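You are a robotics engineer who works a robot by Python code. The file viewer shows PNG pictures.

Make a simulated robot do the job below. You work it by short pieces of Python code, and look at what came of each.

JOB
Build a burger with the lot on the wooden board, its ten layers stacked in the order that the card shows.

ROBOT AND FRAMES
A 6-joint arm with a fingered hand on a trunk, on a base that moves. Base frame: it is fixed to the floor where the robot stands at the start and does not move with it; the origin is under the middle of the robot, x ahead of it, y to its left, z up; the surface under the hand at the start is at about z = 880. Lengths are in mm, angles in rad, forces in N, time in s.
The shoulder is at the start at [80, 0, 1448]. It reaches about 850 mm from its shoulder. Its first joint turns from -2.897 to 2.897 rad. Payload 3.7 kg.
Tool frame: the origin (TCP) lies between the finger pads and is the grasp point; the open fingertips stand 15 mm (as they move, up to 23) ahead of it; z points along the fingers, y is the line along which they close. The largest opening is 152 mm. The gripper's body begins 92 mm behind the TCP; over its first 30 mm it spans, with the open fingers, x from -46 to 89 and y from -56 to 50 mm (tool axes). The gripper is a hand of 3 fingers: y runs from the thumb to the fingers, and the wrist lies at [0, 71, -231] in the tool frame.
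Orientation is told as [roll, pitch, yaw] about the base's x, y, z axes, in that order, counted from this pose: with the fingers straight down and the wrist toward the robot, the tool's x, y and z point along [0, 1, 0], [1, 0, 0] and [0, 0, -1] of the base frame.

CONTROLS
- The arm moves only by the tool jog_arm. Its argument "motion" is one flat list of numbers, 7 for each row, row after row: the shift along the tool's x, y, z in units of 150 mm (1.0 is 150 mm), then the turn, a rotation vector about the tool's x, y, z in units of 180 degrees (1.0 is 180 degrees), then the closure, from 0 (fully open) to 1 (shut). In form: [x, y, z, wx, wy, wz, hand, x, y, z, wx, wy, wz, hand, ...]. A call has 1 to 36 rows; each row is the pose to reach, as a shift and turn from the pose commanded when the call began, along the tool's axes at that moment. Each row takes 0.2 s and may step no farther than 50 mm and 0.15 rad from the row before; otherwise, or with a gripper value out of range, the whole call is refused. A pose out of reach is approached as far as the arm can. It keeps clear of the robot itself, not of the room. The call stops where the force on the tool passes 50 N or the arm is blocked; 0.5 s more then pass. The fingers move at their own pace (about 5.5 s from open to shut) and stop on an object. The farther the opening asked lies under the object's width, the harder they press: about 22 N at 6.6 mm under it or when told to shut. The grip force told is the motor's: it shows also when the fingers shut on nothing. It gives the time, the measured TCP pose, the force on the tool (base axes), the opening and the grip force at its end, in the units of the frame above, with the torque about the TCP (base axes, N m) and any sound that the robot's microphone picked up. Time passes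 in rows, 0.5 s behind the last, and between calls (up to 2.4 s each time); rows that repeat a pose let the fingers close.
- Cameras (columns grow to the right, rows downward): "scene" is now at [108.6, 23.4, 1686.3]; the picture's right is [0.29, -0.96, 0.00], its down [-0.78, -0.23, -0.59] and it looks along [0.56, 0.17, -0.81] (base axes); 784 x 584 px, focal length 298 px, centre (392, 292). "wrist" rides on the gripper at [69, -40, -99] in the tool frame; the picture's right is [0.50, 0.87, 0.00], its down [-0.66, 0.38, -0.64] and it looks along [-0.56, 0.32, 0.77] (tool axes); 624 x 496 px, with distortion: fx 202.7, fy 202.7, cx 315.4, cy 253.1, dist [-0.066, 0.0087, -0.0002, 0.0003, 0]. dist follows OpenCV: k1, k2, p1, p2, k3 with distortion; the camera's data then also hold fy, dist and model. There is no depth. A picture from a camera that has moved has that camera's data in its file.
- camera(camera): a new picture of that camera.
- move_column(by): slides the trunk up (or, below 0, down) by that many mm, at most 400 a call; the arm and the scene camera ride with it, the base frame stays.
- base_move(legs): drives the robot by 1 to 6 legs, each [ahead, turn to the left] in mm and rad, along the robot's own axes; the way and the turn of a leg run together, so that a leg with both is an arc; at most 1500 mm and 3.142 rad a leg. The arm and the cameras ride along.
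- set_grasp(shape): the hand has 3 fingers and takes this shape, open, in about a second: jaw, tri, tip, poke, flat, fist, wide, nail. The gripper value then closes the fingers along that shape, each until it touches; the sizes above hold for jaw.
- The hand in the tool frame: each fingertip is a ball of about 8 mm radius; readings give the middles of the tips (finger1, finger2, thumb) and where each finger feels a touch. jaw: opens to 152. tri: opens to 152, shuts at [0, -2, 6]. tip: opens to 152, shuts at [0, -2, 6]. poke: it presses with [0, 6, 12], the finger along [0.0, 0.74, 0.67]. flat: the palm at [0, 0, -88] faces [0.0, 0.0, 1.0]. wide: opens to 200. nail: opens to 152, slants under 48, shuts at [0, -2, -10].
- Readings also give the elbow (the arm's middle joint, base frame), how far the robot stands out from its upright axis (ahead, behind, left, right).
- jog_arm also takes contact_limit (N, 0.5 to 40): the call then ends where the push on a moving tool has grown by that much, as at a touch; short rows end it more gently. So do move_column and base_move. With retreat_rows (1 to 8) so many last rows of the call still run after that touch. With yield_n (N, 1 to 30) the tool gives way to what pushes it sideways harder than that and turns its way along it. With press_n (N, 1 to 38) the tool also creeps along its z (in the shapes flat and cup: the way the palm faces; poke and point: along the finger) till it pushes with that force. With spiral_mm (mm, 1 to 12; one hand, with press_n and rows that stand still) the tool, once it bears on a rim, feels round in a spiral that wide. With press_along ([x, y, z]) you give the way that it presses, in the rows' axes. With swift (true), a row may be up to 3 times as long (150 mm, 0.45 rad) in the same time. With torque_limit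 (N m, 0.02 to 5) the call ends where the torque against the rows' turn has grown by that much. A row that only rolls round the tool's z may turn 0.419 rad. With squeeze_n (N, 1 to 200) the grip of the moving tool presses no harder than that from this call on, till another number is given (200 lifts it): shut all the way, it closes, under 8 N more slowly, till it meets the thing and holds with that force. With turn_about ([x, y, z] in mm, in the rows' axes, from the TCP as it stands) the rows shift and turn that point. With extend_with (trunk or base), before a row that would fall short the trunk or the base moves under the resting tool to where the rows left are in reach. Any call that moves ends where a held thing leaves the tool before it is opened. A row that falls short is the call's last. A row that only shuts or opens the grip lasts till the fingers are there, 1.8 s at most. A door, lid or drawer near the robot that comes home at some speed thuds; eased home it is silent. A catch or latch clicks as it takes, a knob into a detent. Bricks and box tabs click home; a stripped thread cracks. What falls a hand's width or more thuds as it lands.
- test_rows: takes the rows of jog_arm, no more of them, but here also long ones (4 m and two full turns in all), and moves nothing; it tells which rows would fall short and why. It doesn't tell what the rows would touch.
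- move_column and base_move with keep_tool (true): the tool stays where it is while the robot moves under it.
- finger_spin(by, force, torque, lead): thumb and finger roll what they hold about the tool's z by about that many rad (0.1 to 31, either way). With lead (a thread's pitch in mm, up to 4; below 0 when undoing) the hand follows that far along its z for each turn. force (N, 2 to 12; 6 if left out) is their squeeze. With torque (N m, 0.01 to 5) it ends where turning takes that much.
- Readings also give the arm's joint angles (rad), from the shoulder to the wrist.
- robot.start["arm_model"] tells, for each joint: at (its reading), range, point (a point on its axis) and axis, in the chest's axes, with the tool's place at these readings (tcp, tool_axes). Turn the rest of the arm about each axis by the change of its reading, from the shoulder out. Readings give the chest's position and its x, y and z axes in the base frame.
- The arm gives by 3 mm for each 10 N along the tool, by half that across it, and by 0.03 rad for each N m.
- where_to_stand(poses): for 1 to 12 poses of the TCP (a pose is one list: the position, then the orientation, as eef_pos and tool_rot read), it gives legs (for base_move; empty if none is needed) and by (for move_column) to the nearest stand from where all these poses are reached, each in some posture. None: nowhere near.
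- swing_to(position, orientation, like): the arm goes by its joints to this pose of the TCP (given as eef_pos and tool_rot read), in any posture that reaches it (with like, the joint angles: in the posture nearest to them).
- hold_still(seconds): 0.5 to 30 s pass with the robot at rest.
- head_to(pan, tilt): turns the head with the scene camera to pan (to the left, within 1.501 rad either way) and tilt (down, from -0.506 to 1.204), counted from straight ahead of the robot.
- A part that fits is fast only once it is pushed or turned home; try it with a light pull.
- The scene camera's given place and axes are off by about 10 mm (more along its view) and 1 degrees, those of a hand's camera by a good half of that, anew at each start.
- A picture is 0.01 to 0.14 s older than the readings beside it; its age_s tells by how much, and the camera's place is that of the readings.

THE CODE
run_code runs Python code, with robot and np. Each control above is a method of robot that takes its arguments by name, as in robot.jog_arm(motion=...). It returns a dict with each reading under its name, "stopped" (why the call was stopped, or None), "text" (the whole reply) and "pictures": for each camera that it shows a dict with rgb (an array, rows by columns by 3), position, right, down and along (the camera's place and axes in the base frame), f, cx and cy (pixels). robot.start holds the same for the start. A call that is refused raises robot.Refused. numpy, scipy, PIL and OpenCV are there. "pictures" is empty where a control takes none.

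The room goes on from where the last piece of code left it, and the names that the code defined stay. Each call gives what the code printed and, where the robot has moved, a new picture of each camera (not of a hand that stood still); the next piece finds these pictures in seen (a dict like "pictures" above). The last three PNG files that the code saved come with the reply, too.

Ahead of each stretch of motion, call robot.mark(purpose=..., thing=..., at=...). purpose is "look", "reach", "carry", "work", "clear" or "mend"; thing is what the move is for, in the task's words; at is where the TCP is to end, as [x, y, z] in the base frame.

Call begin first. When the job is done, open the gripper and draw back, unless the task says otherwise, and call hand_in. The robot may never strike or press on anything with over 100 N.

Request:
begin()

```text
The code runs in /workdir/runs/start0.
t: 0.0
eef_pos: [502.9, 179.2, 923.7]
tool_rot: [-0.001, 0.0, 0.001]
ft_force: [0.6, 0.6, -0.5]
torque: [0.02, -0.01, -0.03]
width: 151.9
grip_force: 0.1
shape: jaw
fingertips: [[73.5, 41.6, 5.9], [-72.8, 42.3, 6.0], [0.3, -83.9, 6.4]]
joint angles: [-0.347, 0.833, 0.0, 0.522, 0.244, -2.011, 0.377]
elbow: [338.2, 95.0, 1244.0]
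trunk travel left (down, up): [-808.0, 32.0]
robot x, y, heading: [-1.1, -2.1, 0.0]
stands out: [632.0, 268.0, 304.0, 304.0]
chest position: [0.1, 0.7, 1447.1]
chest axes: [[1.0, 0.0, 0.0], [0.0, 1.0, -0.0001], [0.0, 0.0001, 1.0]]
head pan, tilt: [0.29, 0.944]
at 0 s; pictures: scene, wrist
```

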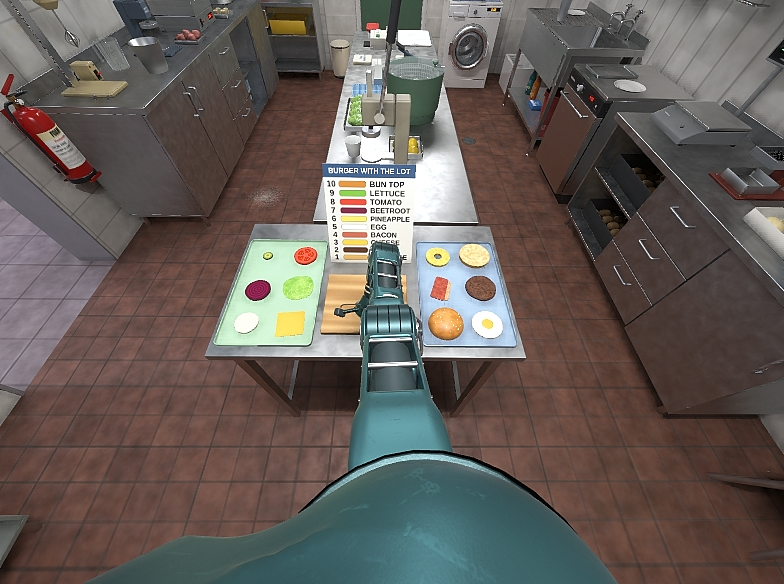

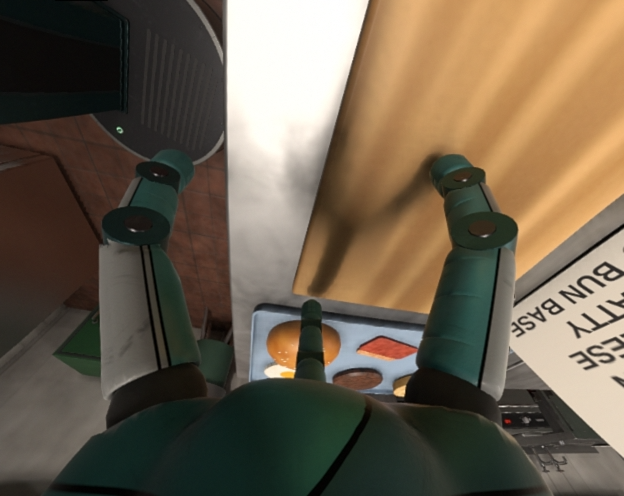

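```python
from PIL import Image
import cv2
s=robot.start
print(s.keys())
for k,v in s.items():
    if k not in('pictures','text'): print(k,v)
for n,p in s['pictures'].items():
    print(n,{k:v for k,v in p.items() if k!='rgb'})
sc=s['pictures']['scene']
def crop(p,box,z,name):
    im=Image.fromarray(p['rgb']).crop(box); im=im.resize((im.width*z,im.height*z),Image.BICUBIC); im.save(name)
crop(sc,(200,150,540,370),4,'a.png')
crop(sc,(310,155,430,275),8,'b.png')
```

```text
dict_keys(['stopped', 'text', 't', 'eef_pos', 'tool_rot', 'ft_force', 'torque', 'width', 'grip_force', 'shape', 'fingertips', 'joint angles', 'elbow', 'trunk travel left (down, up)', 'robot x, y, heading', 'stands out', 'chest position', 'chest axes', 'head pan, tilt', 'pictures', 'arm_model'])
stopped None
t 0.0
eef_pos [502.9, 179.2, 923.7]
tool_rot [-0.001, 0.0, 0.001]
ft_force [0.6, 0.6, -0.5]
torque [0.02, -0.01, -0.03]
width 151.9
grip_force 0.1
shape jaw
fingertips [[73.5, 41.6, 5.9], [-72.8, 42.3, 6.0], [0.3, -83.9, 6.4]]
joint angles [-0.347, 0.833, 0.0, 0.522, 0.244, -2.011, 0.377]
elbow [338.2, 95.0, 1244.0]
trunk travel left (down, up) [-808.0, 32.0]
robot x, y, heading [-1.1, -2.1, 0.0]
stands out [632.0, 268.0, 304.0, 304.0]
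chest position [0.1, 0.7, 1447.1]
chest axes [[1.0, 0.0, 0.0], [0.0, 1.0, -0.0001], [0.0, 0.0001, 1.0]]
head pan, tilt [0.29, 0.944]
arm_model {'at': [-0.34802, 0.832, 0.0, 0.52203, 0.2447, -2.0101, 0.37699], 'range': [[-2.86234, 2.86234], [-1.15192, 2.16421], [0.0, 0.0], [0.03491, 2.56563], [-2.86234, 2.86234], [-2.00713, 0.95993], [-3.00197, 3.00197]], 'point': [[79.9, -0.1, 98.3], [79.9, -0.1, 0.1], [151.1, 25.7, -68.9], [339.3, 94.0, -203.8], [409.1, 119.4, -256.1], [572.5, 178.7, -294.3], [527.5, 178.7, -348.0]], 'axis': [[0.0, 0.0001, -1.0], [0.3411, -0.94, 0.0], [0.0, 0.0, 0.0], [0.3411, -0.94, 0.0], [0.918, 0.3331, -0.2151], [0.282, -0.9298, -0.2366], [-0.6427, 0.0001, -0.7661]], 'slides': [False, False, False, False, False, False, False], 'tcp': [501.8, 178.7, -524.9], 'tool_axes': [[0.0, 1.0, 0.0001], [1.0, 0.0, 0.0001], [0.0001, 0.0001, -1.0]]}
scene {'position': array([ 108.6,   23.4, 1686.3]), 'right': array([ 2.851e-01, -9.585e-01,  1.000e-04]), 'down': array([-0.7765, -0.231 , -0.5862]), 'along': array([ 0.5619,  0.1671, -0.8101]), 'f': 298.4, 'cx': 392.0, 'cy': 292.0, 'age_s': 0.022}
wrist {'position': array([ 463.2,  247. , 1023.8]), 'right': array([ 8.659e-01,  5.001e-01, -1.000e-04]), 'down': array([ 0.3827, -0.6626,  0.6437]), 'along': array([ 0.3219, -0.5575, -0.7653]), 'f': 202.7, 'cx': 315.4, 'cy': 253.1, 'fy': 202.7, 'dist': array([-0.066 ,  0.0087, -0.0002,  0.0003,  0.    ]), 'model': 'radial', 'age_s': 0.041}
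at 0 s; pictures: a.png, b.png
```

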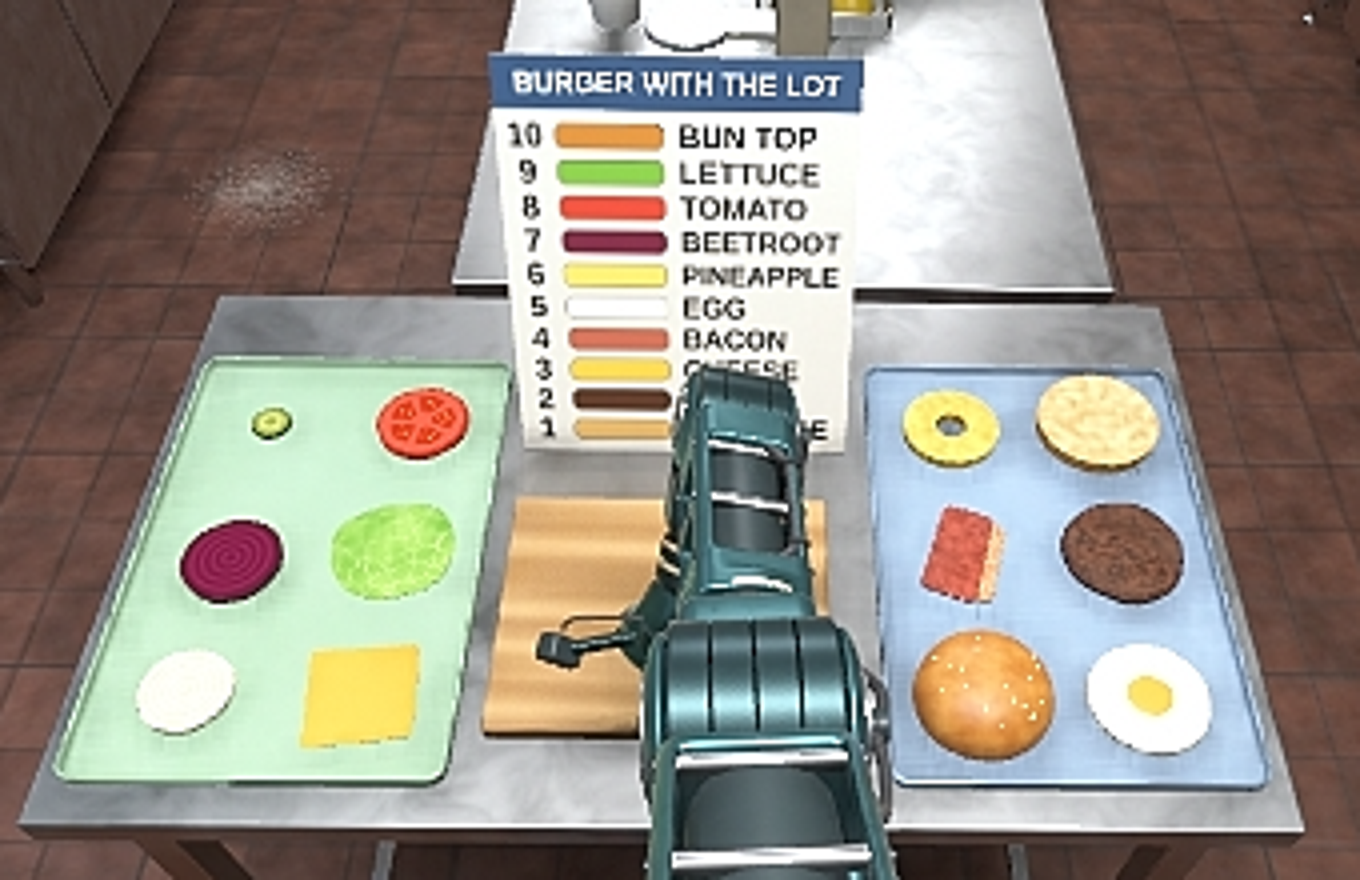

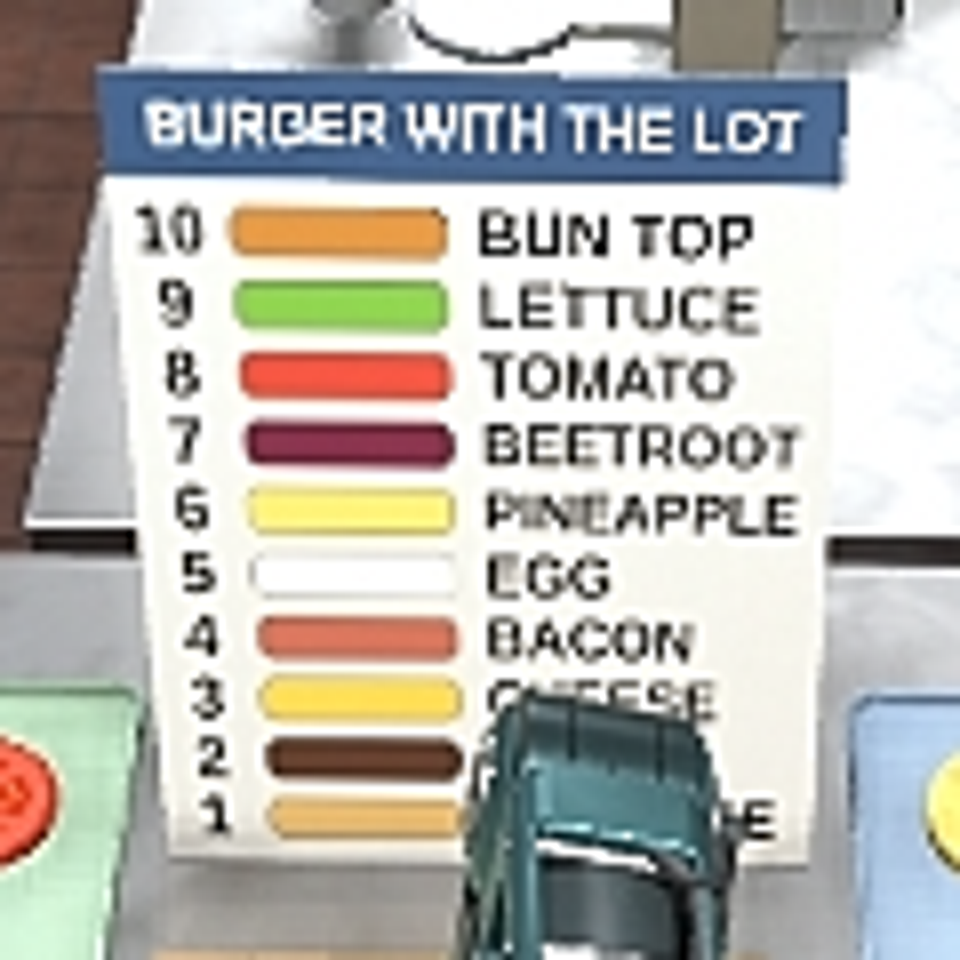

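```python
from scipy.spatial.transform import Rotation as Rot
np.set_printoptions(precision=3,suppress=True,linewidth=150)
def ray(p,u,v):
    if 'dist' in p:
        K=np.array([[p['f'],0,p['cx']],[0,p.get('fy',p['f']),p['cy']],[0,0,1]])
        x,y=cv2.undistortPointsIter(np.array([[[u,v]]],float),K,np.array(p['dist'],float),None,None,(3,100,1e-9))[0,0]
    else: x,y=(u-p['cx'])/p['f'],(v-p['cy'])/p['f']
    d=x*np.array(p['right'])+y*np.array(p['down'])+np.array(p['along'])
    return np.array(p['position'],float),d/np.linalg.norm(d)
def onz(p,u,v,z):
    o,d=ray(p,u,v); return o+d*(z-o[2])/d[2]
def proj(p,X):
    X=np.atleast_2d(X)-p['position']
    c=np.stack([X@p['right'],X@p['down'],X@p['along']],1)
    x,y=c[:,0]/c[:,2],c[:,1]/c[:,2]
    if 'dist' in p:
        k1,k2,p1,p2,k3=p['dist']; r=x*x+y*y; g=1+k1*r+k2*r*r+k3*r**3
        x,y=x*g+2*p1*x*y+p2*(r+2*x*x),y*g+p1*(r+2*y*y)+2*p2*x*y
    return np.stack([p['f']*x+p['cx'],p['f']*y+p['cy']],1)
def tri(obs):
    A=np.zeros((3,3));b=np.zeros(3);R=[]
    for p,u,v in obs:
        o,d=ray(p,u,v);M=np.eye(3)-np.outer(d,d);A+=M;b+=M@o;R.append((o,M))
    X=np.linalg.solve(A,b); return X,[np.linalg.norm(M@(X-o)) for o,M in R]
wr=s['pictures']['wrist']
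# average several stills for less grain
def still(name,n=6):
    ps=[robot.camera(camera=name)['pictures'][name] for i in range(n)]
    p=dict(ps[-1]); p['rgb']=np.mean([q['rgb'].astype(float) for q in ps],0).round().astype(np.uint8); return p
sc0=still('scene'); wr0=still('wrist')
print(sc0['position'],wr0['position'])
pts={'base':(1098,420),'pine':(951,427),'patty':(1122,550),'bacon':(962,554),'top':(984,695),'egg':(1150,697),'tomato':(423,422),'lettuce':(393,551),'beet':(232,560),'cheese':(360,695),'onion':(186,690),'pickle':(271,422),
'bNL':(484,732),'bFL':(517,498),'bFR':(826,500),'tNL':(20,825),'tNR':(1303,830),'tFL':(220,297),'tFR':(1160,308),'cardBL':(526,449),'cardBR':(844,452)}
for k,(u,v) in pts.items():
    print(k,onz(sc0,200+u/4-.5,150+v/4-.5,880),onz(sc0,200+u/4-.5,150+v/4-.5,860))
crop(wr0,(0,0,624,496),2,'a.png')
crop(wr0,(230,270,450,410),6,'b.png')
crop(sc0,(400,230,530,360),8,'c.png')
```

```text
[ 108.6   23.4 1686.3] [ 463.2  247.  1023.8]
base [916.459 -50.249 880.   ] [936.497 -52.076 860.   ]
pine [869.463  77.265 880.   ] [888.336  78.601 860.   ]
patty [772.572 -89.142 880.   ] [789.042 -91.933 860.   ]
bacon [729.909  39.496 880.   ] [745.32   39.895 860.   ]
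top [600.534  -3.376 880.   ] [612.736  -4.04  860.   ]
egg [ 635.43  -126.902  880.   ] [ 648.498 -130.63   860.   ]
tomato [737.615 542.09  880.   ] [753.218 554.956 860.   ]
lettuce [596.137 500.173 880.   ] [608.23  511.999 860.   ]
beet [549.083 625.263 880.   ] [560.009 640.192 860.   ]
cheese [462.612 460.216 880.   ] [471.393 471.052 860.   ]
onion [428.066 591.975 880.   ] [435.99  606.078 860.   ]
pickle [697.909 675.537 880.   ] [712.526 691.713 860.   ]
bNL [460.414 354.567 880.   ] [469.14  362.781 860.   ]
bFL [679.23  423.242 880.   ] [693.384 433.16  860.   ]
bFR [753.891 164.427 880.   ] [769.897 167.925 860.   ]
tNL [295.535 644.05  880.   ] [300.172 659.445 860.   ]
tNR [ 555.768 -244.208  880.   ] [ 566.86  -250.846  860.   ]
tFL [833.872 812.445 880.   ] [851.862 832.017 860.   ]
tFR [1085.421  -89.461  880.   ] [1109.651  -92.26   860.   ]
cardBL [734.07  438.483 880.   ] [749.585 448.779 860.   ]
cardBR [812.201 163.31  880.   ] [829.653 166.78  860.   ]
at 0 s; pictures: a.png, b.png, c.png
```

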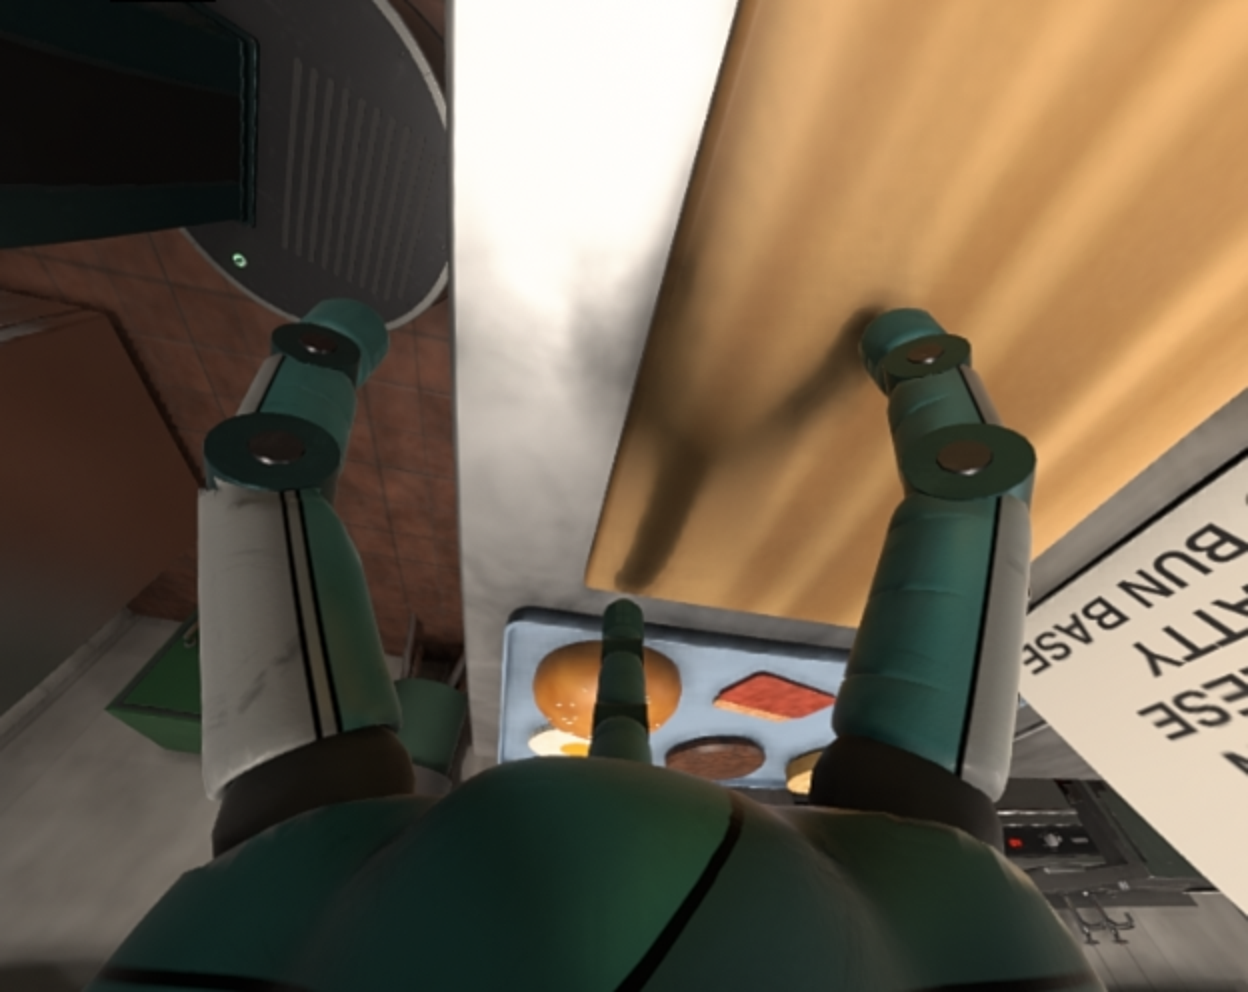

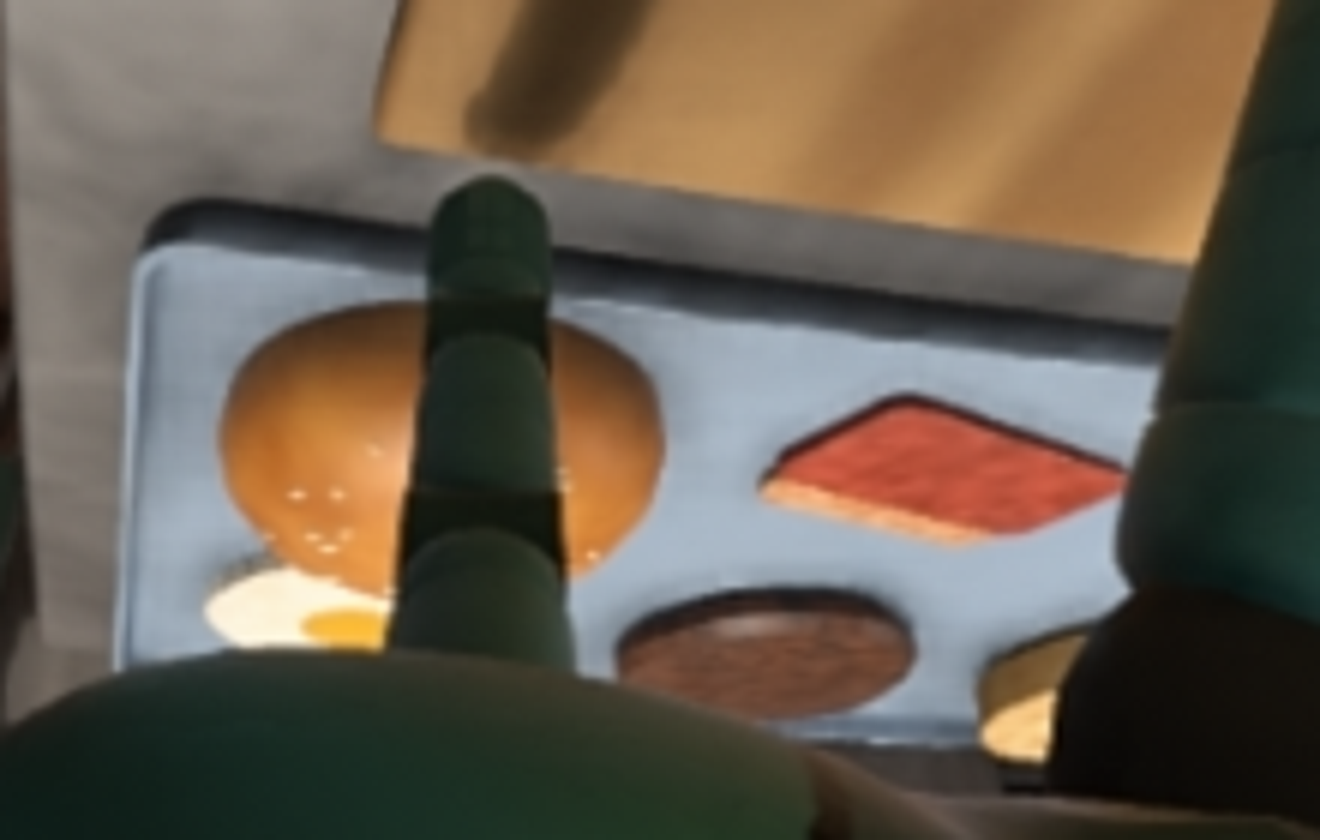

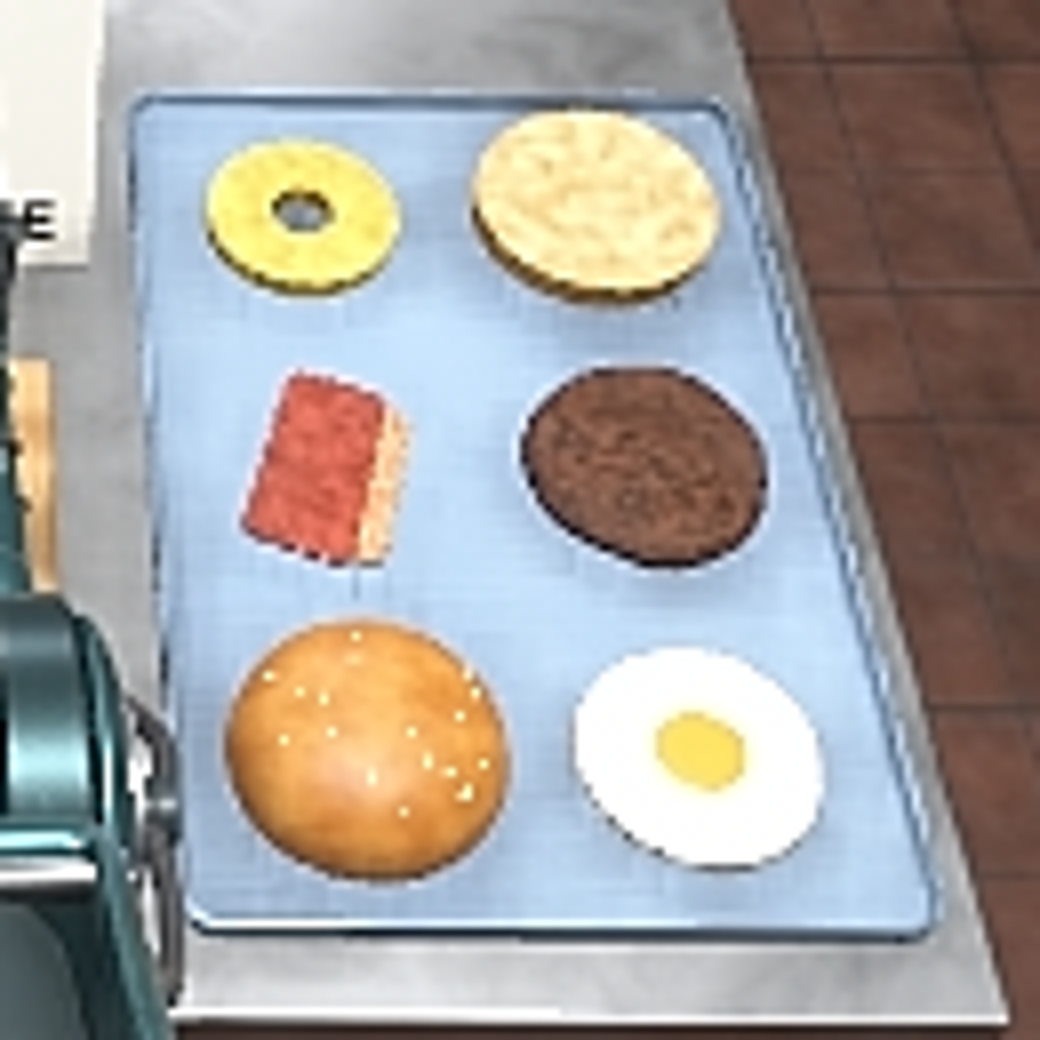

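```python
from scipy.optimize import least_squares
am=s['arm_model']
Q0=np.array(am['at']);RNG=np.array(am['range']);PT=np.array(am['point']);AX=np.array(am['axis'])
TCP0=np.array(am['tcp']);RT0=np.array(am['tool_axes']).T
def rodr(a,t):
    K=np.array([[0,-a[2],a[1]],[a[2],0,-a[0]],[-a[1],a[0],0]]);return np.eye(3)+np.sin(t)*K+(1-np.cos(t))*K@K
def fk(q):
    R=np.eye(3);t=np.zeros(3);P=[]
    for i in range(7):
        P.append(R@PT[i]+t)
        if i==2: continue
        Ri=rodr(AX[i]/np.linalg.norm(AX[i]),q[i]-Q0[i]); t=t+R@(PT[i]-Ri@PT[i]); R=R@Ri
    return R@TCP0+t,R@RT0,np.array(P)
RD=np.array([[0,1,0],[1,0,0],[0,0,-1.]]).T
def Rof(rpy): return Rot.from_euler('xyz',rpy).as_matrix()@RD
IDX=[0,1,3,4,5,6]
def ik(p,R,chest,head,q0):
    Rc=Rot.from_euler('z',head).as_matrix();pc=Rc.T@(np.array(p)-chest);Rr=Rc.T@R
    def f(x):
        q=np.zeros(7);q[IDX]=x;a,b,_=fk(q);return np.r_[a-pc,200*Rot.from_matrix(Rr.T@b).as_rotvec()]
    r=least_squares(f,np.clip(np.array(q0)[IDX],RNG[IDX,0]+1e-3,RNG[IDX,1]-1e-3),bounds=(RNG[IDX,0],RNG[IDX,1]),max_nfev=60)
    q=np.zeros(7);q[IDX]=r.x
    return q,np.linalg.norm(r.fun),fk(q)[2]@Rc.T+chest
for e in [0.035,0.15,0.25,0.4,0.52,0.8,1.2,2,2.5]:
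    q=Q0.copy();q[3]=e;P=fk(q)[2];print(e,np.linalg.norm(P[5]-P[1]))
g=dict(wr0);g['rgb']=(255*(wr0['rgb']/255.)**0.45).astype(np.uint8)
crop(g,(0,0,260,200),5,'a.png')
g=dict(sc0);g['rgb']=(255*(sc0['rgb']/255.)**0.7).astype(np.uint8)
crop(g,(190,320,540,480),4,'b.png')
crop(sc0,(205,230,335,360),8,'c.png')
for uv in [(128,20),(126,111),(0,123),(100,0),(222,60),(222,140),(190,165),(95,118)]:
    print(uv,[onz(wr0,*uv,z) for z in (200,300,600,800)])
```

```text
0.035 604.2023945651966
0.15 606.6525473990616
0.25 607.1810291968976
0.4 605.1770314615817
0.52 601.1648717941615
0.8 583.5791779199409
1.2 539.1836403087966
2 390.59728647938675
2.5 267.5475438982139
(128, 20) [array([-93.455, 134.299, 200.   ]), array([-25.883, 147.979, 300.   ]), array([176.832, 189.021, 600.   ]), array([311.975, 216.383, 800.   ])]
(126, 111) [array([ -97.059, -120.393,  200.   ]), array([-29.05 , -75.796, 300.   ]), array([174.978,  57.996, 600.   ]), array([310.996, 147.191, 800.   ])]
(0, 123) [array([-536.407, -393.804,  200.   ]), array([-415.066, -316.017,  300.   ]), array([-51.043, -82.658, 600.   ]), array([191.639,  72.914, 800.   ])]
(100, 0) [array([-161.379,  139.018,  200.   ]), array([-85.562, 152.126, 300.   ]), array([141.888, 191.449, 600.   ]), array([293.522, 217.665, 800.   ])]
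(222, 60) [array([174.072, 173.844, 200.   ]), array([209.169, 182.724, 300.   ]), array([314.459, 209.365, 600.   ]), array([384.653, 227.126, 800.   ])]
(222, 140) [array([236.78 , -52.514, 200.   ]), array([264.265, -16.156, 300.   ]), array([346.72 ,  92.917, 600.   ]), array([401.689, 165.632, 800.   ])]
(190, 165) [array([ 145.114, -205.458,  200.   ]), array([ 183.726, -150.535,  300.   ]), array([299.562,  14.235, 600.   ]), array([376.786, 124.082, 800.   ])]
(95, 118) [array([-203.953, -198.88 ,  200.   ]), array([-122.969, -144.755,  300.   ]), array([119.986,  17.619, 600.   ]), array([281.956, 125.869, 800.   ])]
at 0 s; pictures: a.png, b.png, c.png
```

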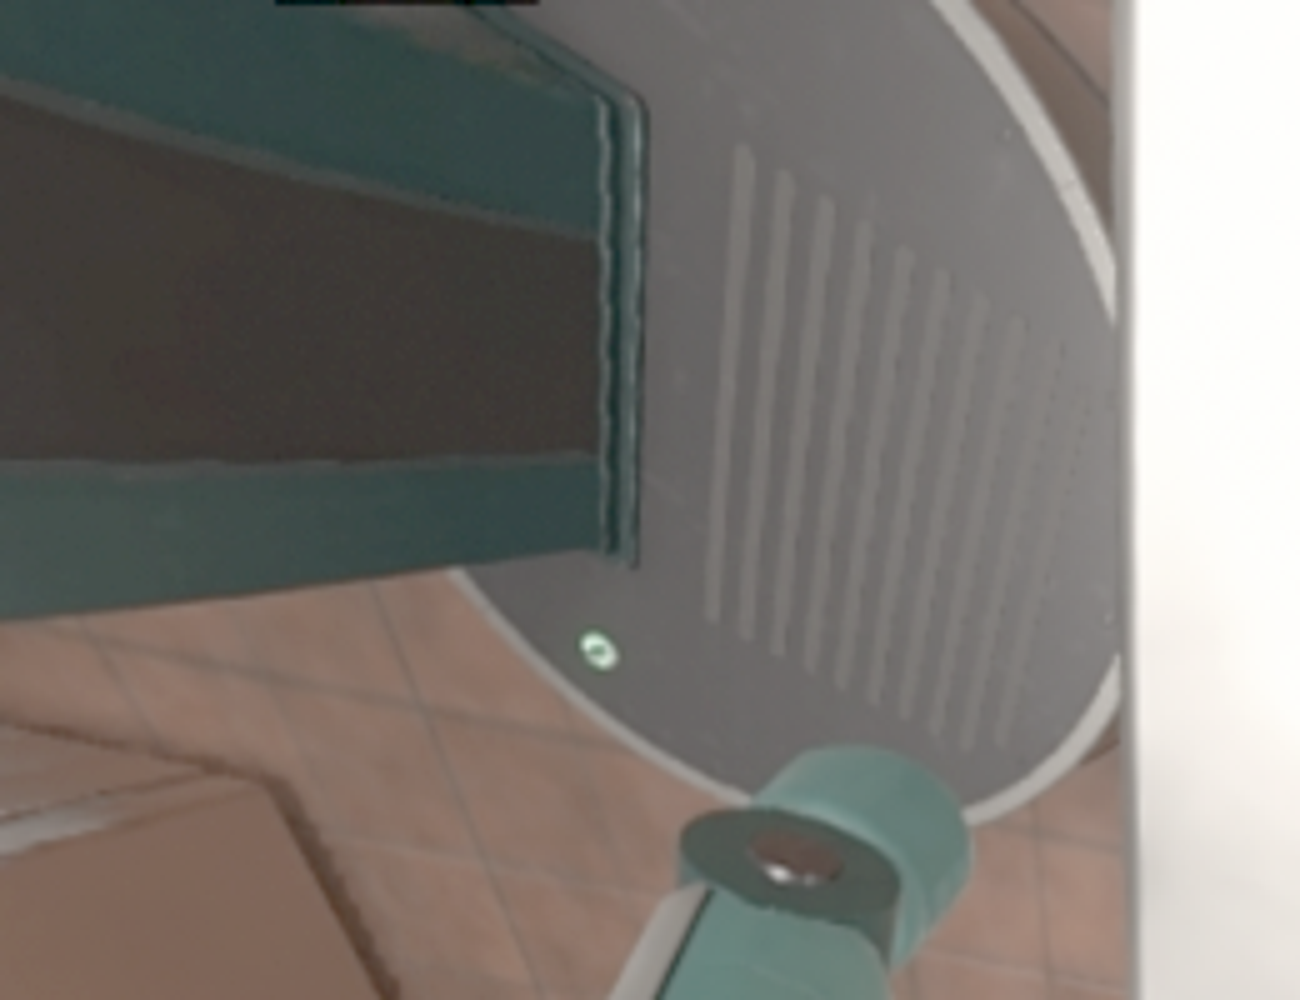

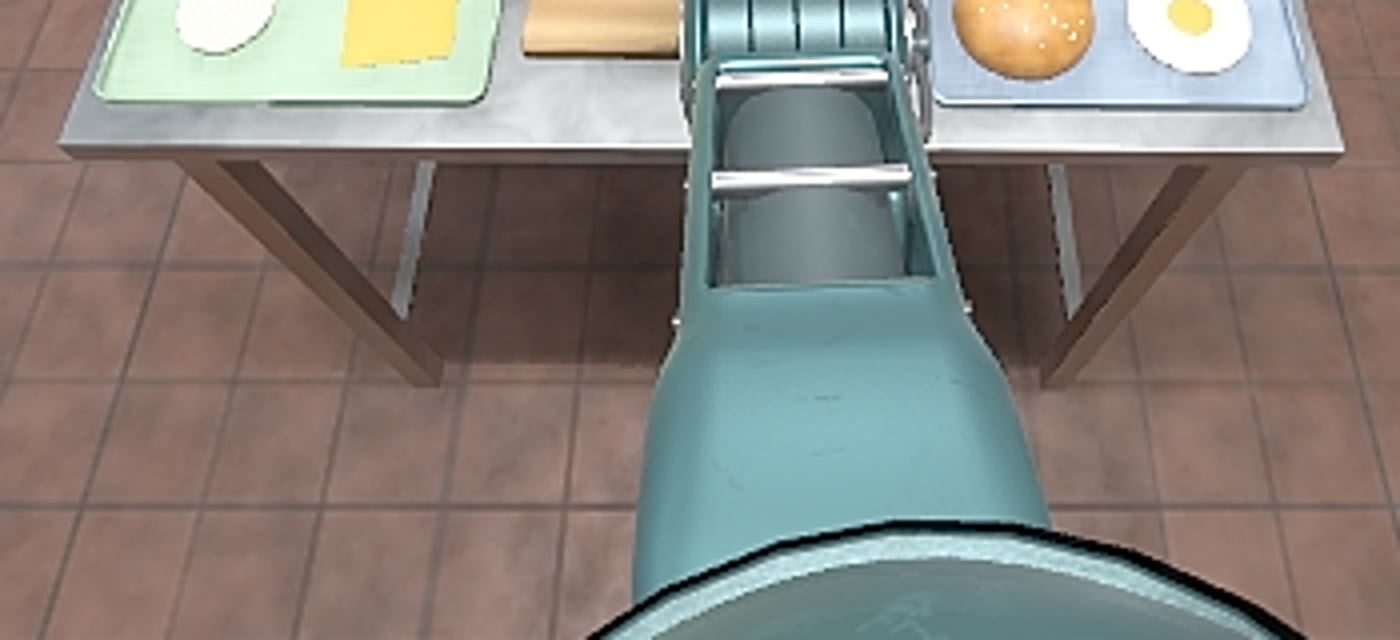

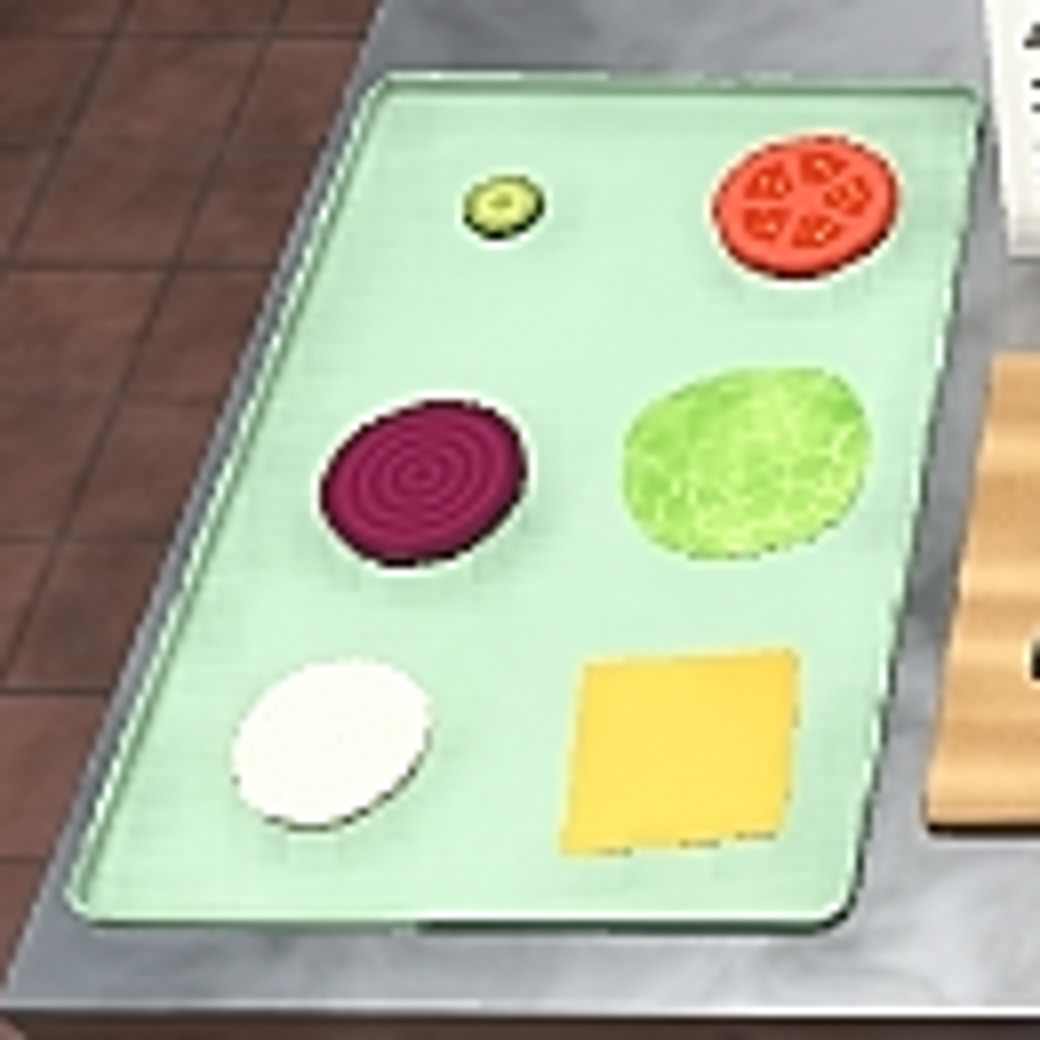

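```python
def cp(p,box,z,u,v): return (p,box[0]+u/z-.5,box[1]+v/z-.5)
W=lambda u,v:cp(wr0,(230,270),6,u,v);S=lambda u,v:cp(sc0,(400,230),8,u,v)
for a,b in [((905,403),(243,520)),((1132,480),(297,370)),((760,490),(383,568)),((962,546),(412,418)),((768,660),(645,462)),((352,628),(701,750))]:
    print(tri([W(*a),S(*b)]))
TH=0.286
RTb=Rot.from_euler('z',TH).as_matrix()
T=lambda X:RTb.T@X
for z in (860,870,880,890,900):
    A=lambda u,v:onz(sc0,200+u/4-.5,150+v/4-.5,z)
    print(z,'boardNR',T(A(484,730)+A(826,500)-A(517,498)),T(onz(*W(378,143),z)),'edge',T(A(20,823)),T(A(1303,828)),T(onz(wr0,226.5,50,z)),T(onz(wr0,231,290,z)))
items={k:onz(sc0,200+u/4-.5,150+v/4-.5,885) for k,(u,v) in pts.items()}
items['board']=(items['bNL']+items['bFR'])/2
for k in items: print(k,T(items[k]))
```

```text
(array([679.726,  63.136, 889.941]), [np.float64(6.176658345171253), np.float64(6.176658345171029)])
(array([766.37 ,  57.184, 887.329]), [np.float64(5.936683531162541), np.float64(5.936683531162572)])
(array([678.732,   5.601, 886.366]), [np.float64(2.8866249114399927), np.float64(2.8866249114398883)])
(array([753.511,   6.009, 888.425]), [np.float64(5.777212444009818), np.float64(5.7772124440099)])
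(array([757.662, -89.811, 890.225]), [np.float64(4.714660381988469), np.float64(4.714660381988523)])
(array([ 624.513, -125.142,  892.023]), [np.float64(4.193426532121352), np.float64(4.193426532121789)])
860 boardNR [552.758 -60.103 860.   ] [533.929 -99.539 860.   ] edge [475.602 548.563 860.   ] [ 474.643 -400.985  860.   ] [457.512 113.904 860.   ] [ 456.897 -112.261  860.   ]
870 boardNR [547.41  -59.474 870.   ] [532.717 -86.974 870.   ] edge [471.187 541.826 870.   ] [ 470.24  -396.232  870.   ] [460.965 113.439 870.   ] [460.387 -98.919 870.   ]
880 boardNR [542.061 -58.846 880.   ] [531.504 -74.408 880.   ] edge [466.772 535.088 880.   ] [ 465.836 -391.478  880.   ] [464.418 112.974 880.   ] [463.877 -85.576 880.   ]
890 boardNR [536.712 -58.218 890.   ] [530.292 -61.842 890.   ] edge [462.357 528.35  890.   ] [ 461.433 -386.724  890.   ] [467.871 112.509 890.   ] [467.368 -72.234 890.   ]
900 boardNR [531.363 -57.59  900.   ] [529.079 -49.276 900.   ] edge [457.942 521.612 900.   ] [ 457.03  -381.971  900.   ] [471.323 112.044 900.   ] [470.858 -58.891 900.   ]
base [ 860.379 -304.905  885.   ]
pine [ 851.322 -170.153  885.   ]
patty [ 712.289 -301.645  885.   ]
bacon [ 707.678 -167.037  885.   ]
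top [ 572.308 -171.64   885.   ]
egg [ 570.946 -299.197  885.   ]
tomato [855.937 309.992 885.   ]
lettuce [709.294 309.692 885.   ]
beet [699.503 442.149 885.   ]
cheese [570.785 309.032 885.   ]
onion [574.788 444.34  885.   ]
pickle [855.493 448.356 885.   ]
bNL [539.069 208.919 885.   ]
bFL [766.949 213.047 885.   ]
bFR [765.569 -54.648 885.   ]
tNL [463.03  531.148 885.   ]
tNR [ 462.105 -388.706  885.   ]
tFL [1023.509  540.769  885.   ]
tFR [1010.479 -389.662  885.   ]
cardBL [823.508 212.203 885.   ]
cardBR [820.851 -72.061 885.   ]
board [652.319  77.136 885.   ]
at 0 s; pictures: none, as the robot has not moved
```

```python
order=['base','patty','cheese','bacon','egg','pine','beet','tomato','lettuce','top']
def scan(u,v,h,head=TH):
    chest=RTb@np.array([u,v,h]);sh=chest+Rot.from_euler('z',head).apply([80,0,0])
    print('stand',u,v,h)
    for k in ['base','tomato','beet','board','cheese','top']:
        p=items[k].copy();az=np.arctan2(*(p-sh)[1::-1]);out=[]
        for z in ((897,940) if k!='board' else (905,1050)):
          for rel in (60,90,120,150):
            p[2]=z
            q,e,P=ik(p,Rof([0,0,az+np.radians(rel)]),chest,head,[-(az-head),.8,0,1.0,-.6,-1.2,-np.radians(rel)])
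            if e>1:
                q,e,P=ik(p,Rof([0,0,az+np.radians(rel)]),chest,head,[-(az-head),.8,0,1.0,.6,-1.2,np.radians(rel)])
            print('  ',k,z,rel,'az',round(np.degrees(az-TH)),'err',round(e),q[IDX].round(2),T(P[3]).round())
scan(280,30,1330)
```

```text
stand 280 30 1330
   base 897 60 az -34 err 42 [ 0.5   1.15  0.24 -0.56 -1.65 -0.92] [ 646. -126. 1223.]
   base 897 90 az -34 err 80 [0.57 1.16 0.03 2.49 0.96 1.78] [ 636. -145. 1227.]
   base 897 120 az -34 err 0 [ 0.48  1.05  0.41 -0.68 -1.22 -1.83] [ 638. -116. 1191.]
   base 897 150 az -34 err 0 [ 0.52  0.84  0.86 -0.41 -1.12 -2.48] [ 600. -109. 1129.]
   base 940 60 az -34 err 34 [ 0.5   1.22  0.24 -0.56 -1.73 -0.96] [ 652. -128. 1245.]
   base 940 90 az -34 err 97 [0.58 1.22 0.03 2.53 0.96 1.69] [ 638. -152. 1245.]
   base 940 120 az -34 err 0 [ 0.48  1.    0.69 -0.64 -1.4  -1.97] [ 631. -112. 1175.]
   base 940 150 az -34 err 0 [ 0.52  0.86  0.99 -0.38 -1.26 -2.55] [ 603. -111. 1133.]
   tomato 897 60 az 29 err 22 [-0.61  1.14  0.24 -0.56 -1.71 -0.93] [ 626.  217. 1220.]
   tomato 897 90 az 29 err 1 [-0.64  1.13  0.24 -0.69 -1.49 -1.34] [ 620.  222. 1216.]
   tomato 897 120 az 29 err 0 [-0.63  0.82  0.9  -0.64 -1.43 -1.98] [ 581.  191. 1123.]
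   tomato 897 150 az 29 err 0 [-0.58  0.7   1.13 -0.39 -1.25 -2.54] [ 567.  166. 1093.]
   tomato 940 60 az 29 err 14 [-0.61  1.21  0.24 -0.57 -1.8  -0.98] [ 631.  221. 1242.]
   tomato 940 90 az 29 err 0 [-0.64  1.03  0.63 -0.7  -1.71 -1.53] [ 609.  214. 1183.]
   tomato 940 120 az 29 err 0 [-0.63  0.84  1.03 -0.63 -1.55 -2.07] [ 584.  193. 1128.]
   tomato 940 150 az 29 err 0 [-0.58  0.74  1.24 -0.37 -1.38 -2.59] [ 573.  170. 1100.]
   beet 897 60 az 51 err 0 [-0.99  1.13  0.24 -0.56 -1.79 -0.94] [ 538.  300. 1216.]
   beet 897 90 az 51 err 0 [-1.01  0.83  0.89 -0.71 -1.77 -1.56] [ 505.  263. 1124.]
   beet 897 120 az 51 err 0 [-1.    0.68  1.18 -0.63 -1.55 -2.06] [ 490.  234. 1086.]
   beet 897 150 az 51 err 0 [-0.96  0.58  1.36 -0.38 -1.35 -2.57] [ 485.  208. 1065.]
   beet 940 60 az 51 err 3 [-0.99  1.05  0.57 -0.61 -2.01 -1.1 ] [ 533.  292. 1191.]
   beet 940 90 az 51 err 0 [-1.01  0.84  1.02 -0.73 -1.88 -1.66] [ 507.  266. 1129.]
   beet 940 120 az 51 err 0 [-1.    0.71  1.28 -0.64 -1.66 -2.14] [ 494.  240. 1095.]
   beet 940 150 az 51 err 0 [-0.96  0.63  1.45 -0.37 -1.48 -2.62] [ 492.  216. 1074.]
   board 905 60 az 9 err 93 [-0.26 -0.08  2.18 -0.68 -2.01 -1.4 ] [368.  32. 987.]
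   board 905 90 az 9 err 161 [ 0.02 -0.56  2.34  2.71  0.96  1.39] [ 210.   33. 1022.]
   board 905 120 az 9 err 0 [-0.39  0.04  2.25 -0.72 -1.94 -2.25] [404.  48. 990.]
   board 905 150 az 9 err 0 [-0.31 -0.05  2.35 -0.42 -1.71 -2.65] [378.  36. 988.]
   board 1050 60 az 9 err 158 [-0.39  0.03  2.5  -1.1  -2.01 -1.82] [401.  47. 990.]
   board 1050 90 az 9 err 222 [ 2.56 -1.15  2.57  1.   -1.9   2.14] [ 608.  193. 1159.]
   board 1050 120 az 9 err 128 [-0.68  0.45  2.57 -1.47 -2.01  3.  ] [ 499.  142. 1037.]
   board 1050 150 az 9 err 90 [-0.52  0.29  2.57 -0.86 -2.01  3.  ] [ 475.   96. 1014.]
   cheese 897 60 az 53 err 84 [-1.03  0.13  1.92 -0.71 -2.01 -1.39] [400.  97. 996.]
   cheese 897 90 az 53 err 167 [-0.82 -0.37  2.16  2.65  0.96  1.45] [298. -37. 999.]
   cheese 897 120 az 53 err 0 [-1.12  0.16  2.05 -0.69 -1.87 -2.23] [399. 110. 999.]
   cheese 897 150 az 53 err 0 [-1.05  0.08  2.16 -0.4  -1.64 -2.65] [392.  85. 993.]
   cheese 940 60 az 53 err 105 [-1.04  0.11  2.06 -0.77 -2.01 -1.49] [397.  93. 995.]
   cheese 940 90 az 53 err 181 [-0.81 -0.41  2.29  2.66  0.96  1.4 ] [ 287.  -46. 1003.]
   cheese 940 120 az 53 err 0 [-1.12  0.23  2.14 -0.73 -1.99 -2.34] [ 410.  132. 1006.]
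   cheese 940 150 az 53 err 0 [-1.05  0.16  2.25 -0.41 -1.8  -2.72] [405. 108. 999.]
   top 897 60 az -44 err 89 [ 0.66 -0.08  2.17 -0.67 -2.01 -1.38] [365.  26. 987.]
   top 897 90 az -44 err 158 [ 0.94 -0.56  2.32  2.71  0.96  1.39] [ 271.  151. 1022.]
   top 897 120 az -44 err 0 [ 0.53  0.01  2.24 -0.71 -1.92 -2.23] [394.  10. 989.]
   top 897 150 az -44 err 0 [ 0.61 -0.07  2.34 -0.42 -1.68 -2.64] [369.  24. 987.]
   top 940 60 az -44 err 109 [ 0.67 -0.1   2.31 -0.71 -2.01 -1.46] [359.  30. 987.]
   top 940 90 az -44 err 185 [ 2.86 -1.15  2.57  0.98 -1.29  2.42] [ 646.  112. 1159.]
   top 940 120 az -44 err 171 [ 1.63 -0.68  2.57  0.61 -0.99  3.  ] [ 372.  218. 1043.]
   top 940 150 az -44 err 0 [ 0.61  0.02  2.44 -0.43 -1.85 -2.72] [394.   6. 990.]
at 0 s; pictures: none, as the robot has not moved
```

```python
def sol(p,rel,chest,head,yaw=None):
    sh=chest+Rot.from_euler('z',head).apply([80,0,0]);az=np.arctan2(*(np.array(p)-sh)[1::-1])
    if yaw is not None: rel=np.degrees(yaw-az)
    q,e,P=ik(p,Rof([0,0,az+np.radians(rel)]),chest,head,[-(az-head),.7,0,1.2,.4,-1.2,-np.radians(rel)])
    return q,e,P,rel,az
def Z(k,z,d=(0,0)): return np.r_[items[k][:2]+(RTb[:2,:2]@d),z]
for u,v,h in [(265,15,1340),(280,15,1370),(300,15,1400),(250,15,1310)]:
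    chest=RTb@np.array([u,v,h]);head=TH+np.arctan2(v,u);print(u,v,h)
    for nm,p,rel,yaw in [('base',Z('base',897),-155,None),('tomato',Z('tomato',895),-150,None),('beet',Z('beet',895),-150,None),('bacon',Z('bacon',896),0,TH+np.radians(-200)),('bacon',Z('bacon',940),0,TH+np.radians(-200)),('cheese',Z('cheese',950),0,TH+np.radians(-84)),('top',Z('top',970),-150,None),('b',Z('board',980,(10,0)),-150,None),('b',Z('board',1020,(10,0)),-155,None)]:
        q,e,P,rel,az=sol(p,rel,chest,head,yaw);print('  ',nm,p[2],round(rel),round(e),q[IDX].round(2),T(P[3]).round())
```

```text
265 15 1340
   base 897.0 -155 0 [ 0.67  0.86  0.77  0.36 -1.03  2.56] [ 575. -144. 1145.]
   tomato 895.0 -150 0 [-0.39  0.77  0.95  0.4  -1.15  2.49] [ 582.  134. 1121.]
   beet 895.0 -150 0 [-0.74  0.63  1.22  0.39 -1.27  2.54] [ 505.  185. 1086.]
   bacon 896.0 -173 2 [ 0.56  0.19  1.96  0.11 -1.46  3.  ] [ 432.  -29. 1012.]
   bacon 940.0 -173 6 [ 0.57  0.26  2.05  0.12 -1.62  3.  ] [ 450.  -40. 1019.]
   cheese 950.0 -136 0 [-0.7   0.23  2.14  0.56 -1.86  2.53] [ 427.   97. 1016.]
   top 970.0 -150 0 [ 0.9   0.08  2.47  0.44 -1.93  2.76] [ 387.  -28. 1003.]
   b 980.0 -150 0 [ 0.01  0.17  2.4   0.44 -1.95  2.78] [ 437.   24. 1010.]
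   b 1020.0 -155 13 [ 0.    0.23  2.48  0.4  -2.01  2.89] [ 456.   25. 1015.]
280 15 1370
   base 897.0 -155 0 [ 0.68  0.81  0.77  0.37 -0.98  2.54] [ 579. -141. 1160.]
   tomato 895.0 -150 0 [-0.41  0.72  0.94  0.42 -1.09  2.47] [ 585.  131. 1136.]
   beet 895.0 -150 0 [-0.77  0.59  1.19  0.4  -1.2   2.51] [ 509.  179. 1106.]
   bacon 896.0 -172 0 [ 0.58  0.12  1.93  0.11 -1.37  2.99] [ 426.  -19. 1036.]
   bacon 940.0 -172 0 [ 0.58  0.18  2.04  0.11 -1.53  3.  ] [ 442.  -28. 1040.]
   cheese 950.0 -138 0 [-0.73  0.15  2.12  0.53 -1.76  2.5 ] [ 421.   81. 1038.]
   top 970.0 -150 0 [ 0.94 -0.02  2.44  0.43 -1.81  2.7 ] [ 377.   -2. 1028.]
   b 980.0 -150 0 [ 0.01  0.06  2.39  0.42 -1.84  2.72] [ 415.   22. 1031.]
   b 1020.0 -155 0 [-0.01  0.16  2.48  0.38 -1.99  2.86] [ 448.   25. 1039.]
300 15 1400
   base 897.0 -155 0 [ 0.7   0.74  0.8   0.39 -0.94  2.51] [ 583. -136. 1171.]
   tomato 895.0 -150 0 [-0.43  0.65  0.96  0.43 -1.05  2.44] [ 589.  127. 1150.]
   beet 895.0 -150 0 [-0.8   0.54  1.16  0.41 -1.13  2.48] [ 516.  174. 1126.]
   bacon 896.0 -170 0 [ 0.6   0.05  1.91  0.14 -1.27  2.94] [ 424.   -8. 1061.]
   bacon 940.0 -170 0 [ 0.6   0.09  2.03  0.13 -1.44  2.97] [ 436.  -16. 1063.]
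   cheese 950.0 -141 0 [-0.79  0.07  2.1   0.5  -1.65  2.48] [ 420.   63. 1062.]
   top 970.0 -150 0 [ 1.   -0.13  2.41  0.42 -1.69  2.63] [ 374.   26. 1057.]
   b 980.0 -150 0 [ 0.   -0.06  2.38  0.42 -1.73  2.66] [ 395.   20. 1057.]
   b 1020.0 -155 0 [-0.02  0.03  2.49  0.37 -1.87  2.8 ] [ 423.   22. 1060.]
250 15 1310
   base 897.0 -155 0 [ 0.66  0.93  0.75  0.35 -1.07  2.58] [ 573. -147. 1134.]
   tomato 895.0 -150 0 [-0.38  0.84  0.93  0.39 -1.19  2.51] [ 581.  137. 1108.]
   beet 895.0 -150 0 [-0.72  0.69  1.24  0.38 -1.33  2.57] [ 503.  191. 1068.]
   bacon 896.0 -174 7 [ 0.55  0.27  1.97  0.11 -1.55  3.  ] [439. -39. 990.]
   bacon 940.0 -174 10 [ 0.55  0.34  2.05  0.11 -1.7   3.  ] [ 460.  -50. 1001.]
   cheese 950.0 -134 0 [-0.66  0.32  2.15  0.6  -1.95  2.57] [436. 113. 997.]
   top 970.0 -150 6 [ 0.87  0.17  2.48  0.46 -2.01  2.81] [394. -48. 980.]
   b 980.0 -150 6 [ 0.02  0.26  2.4   0.45 -2.01  2.82] [452.  24. 990.]
   b 1020.0 -155 29 [ 0.03  0.29  2.47  0.43 -2.01  2.92] [462.  24. 994.]
at 0 s; pictures: none, as the robot has not moved
```

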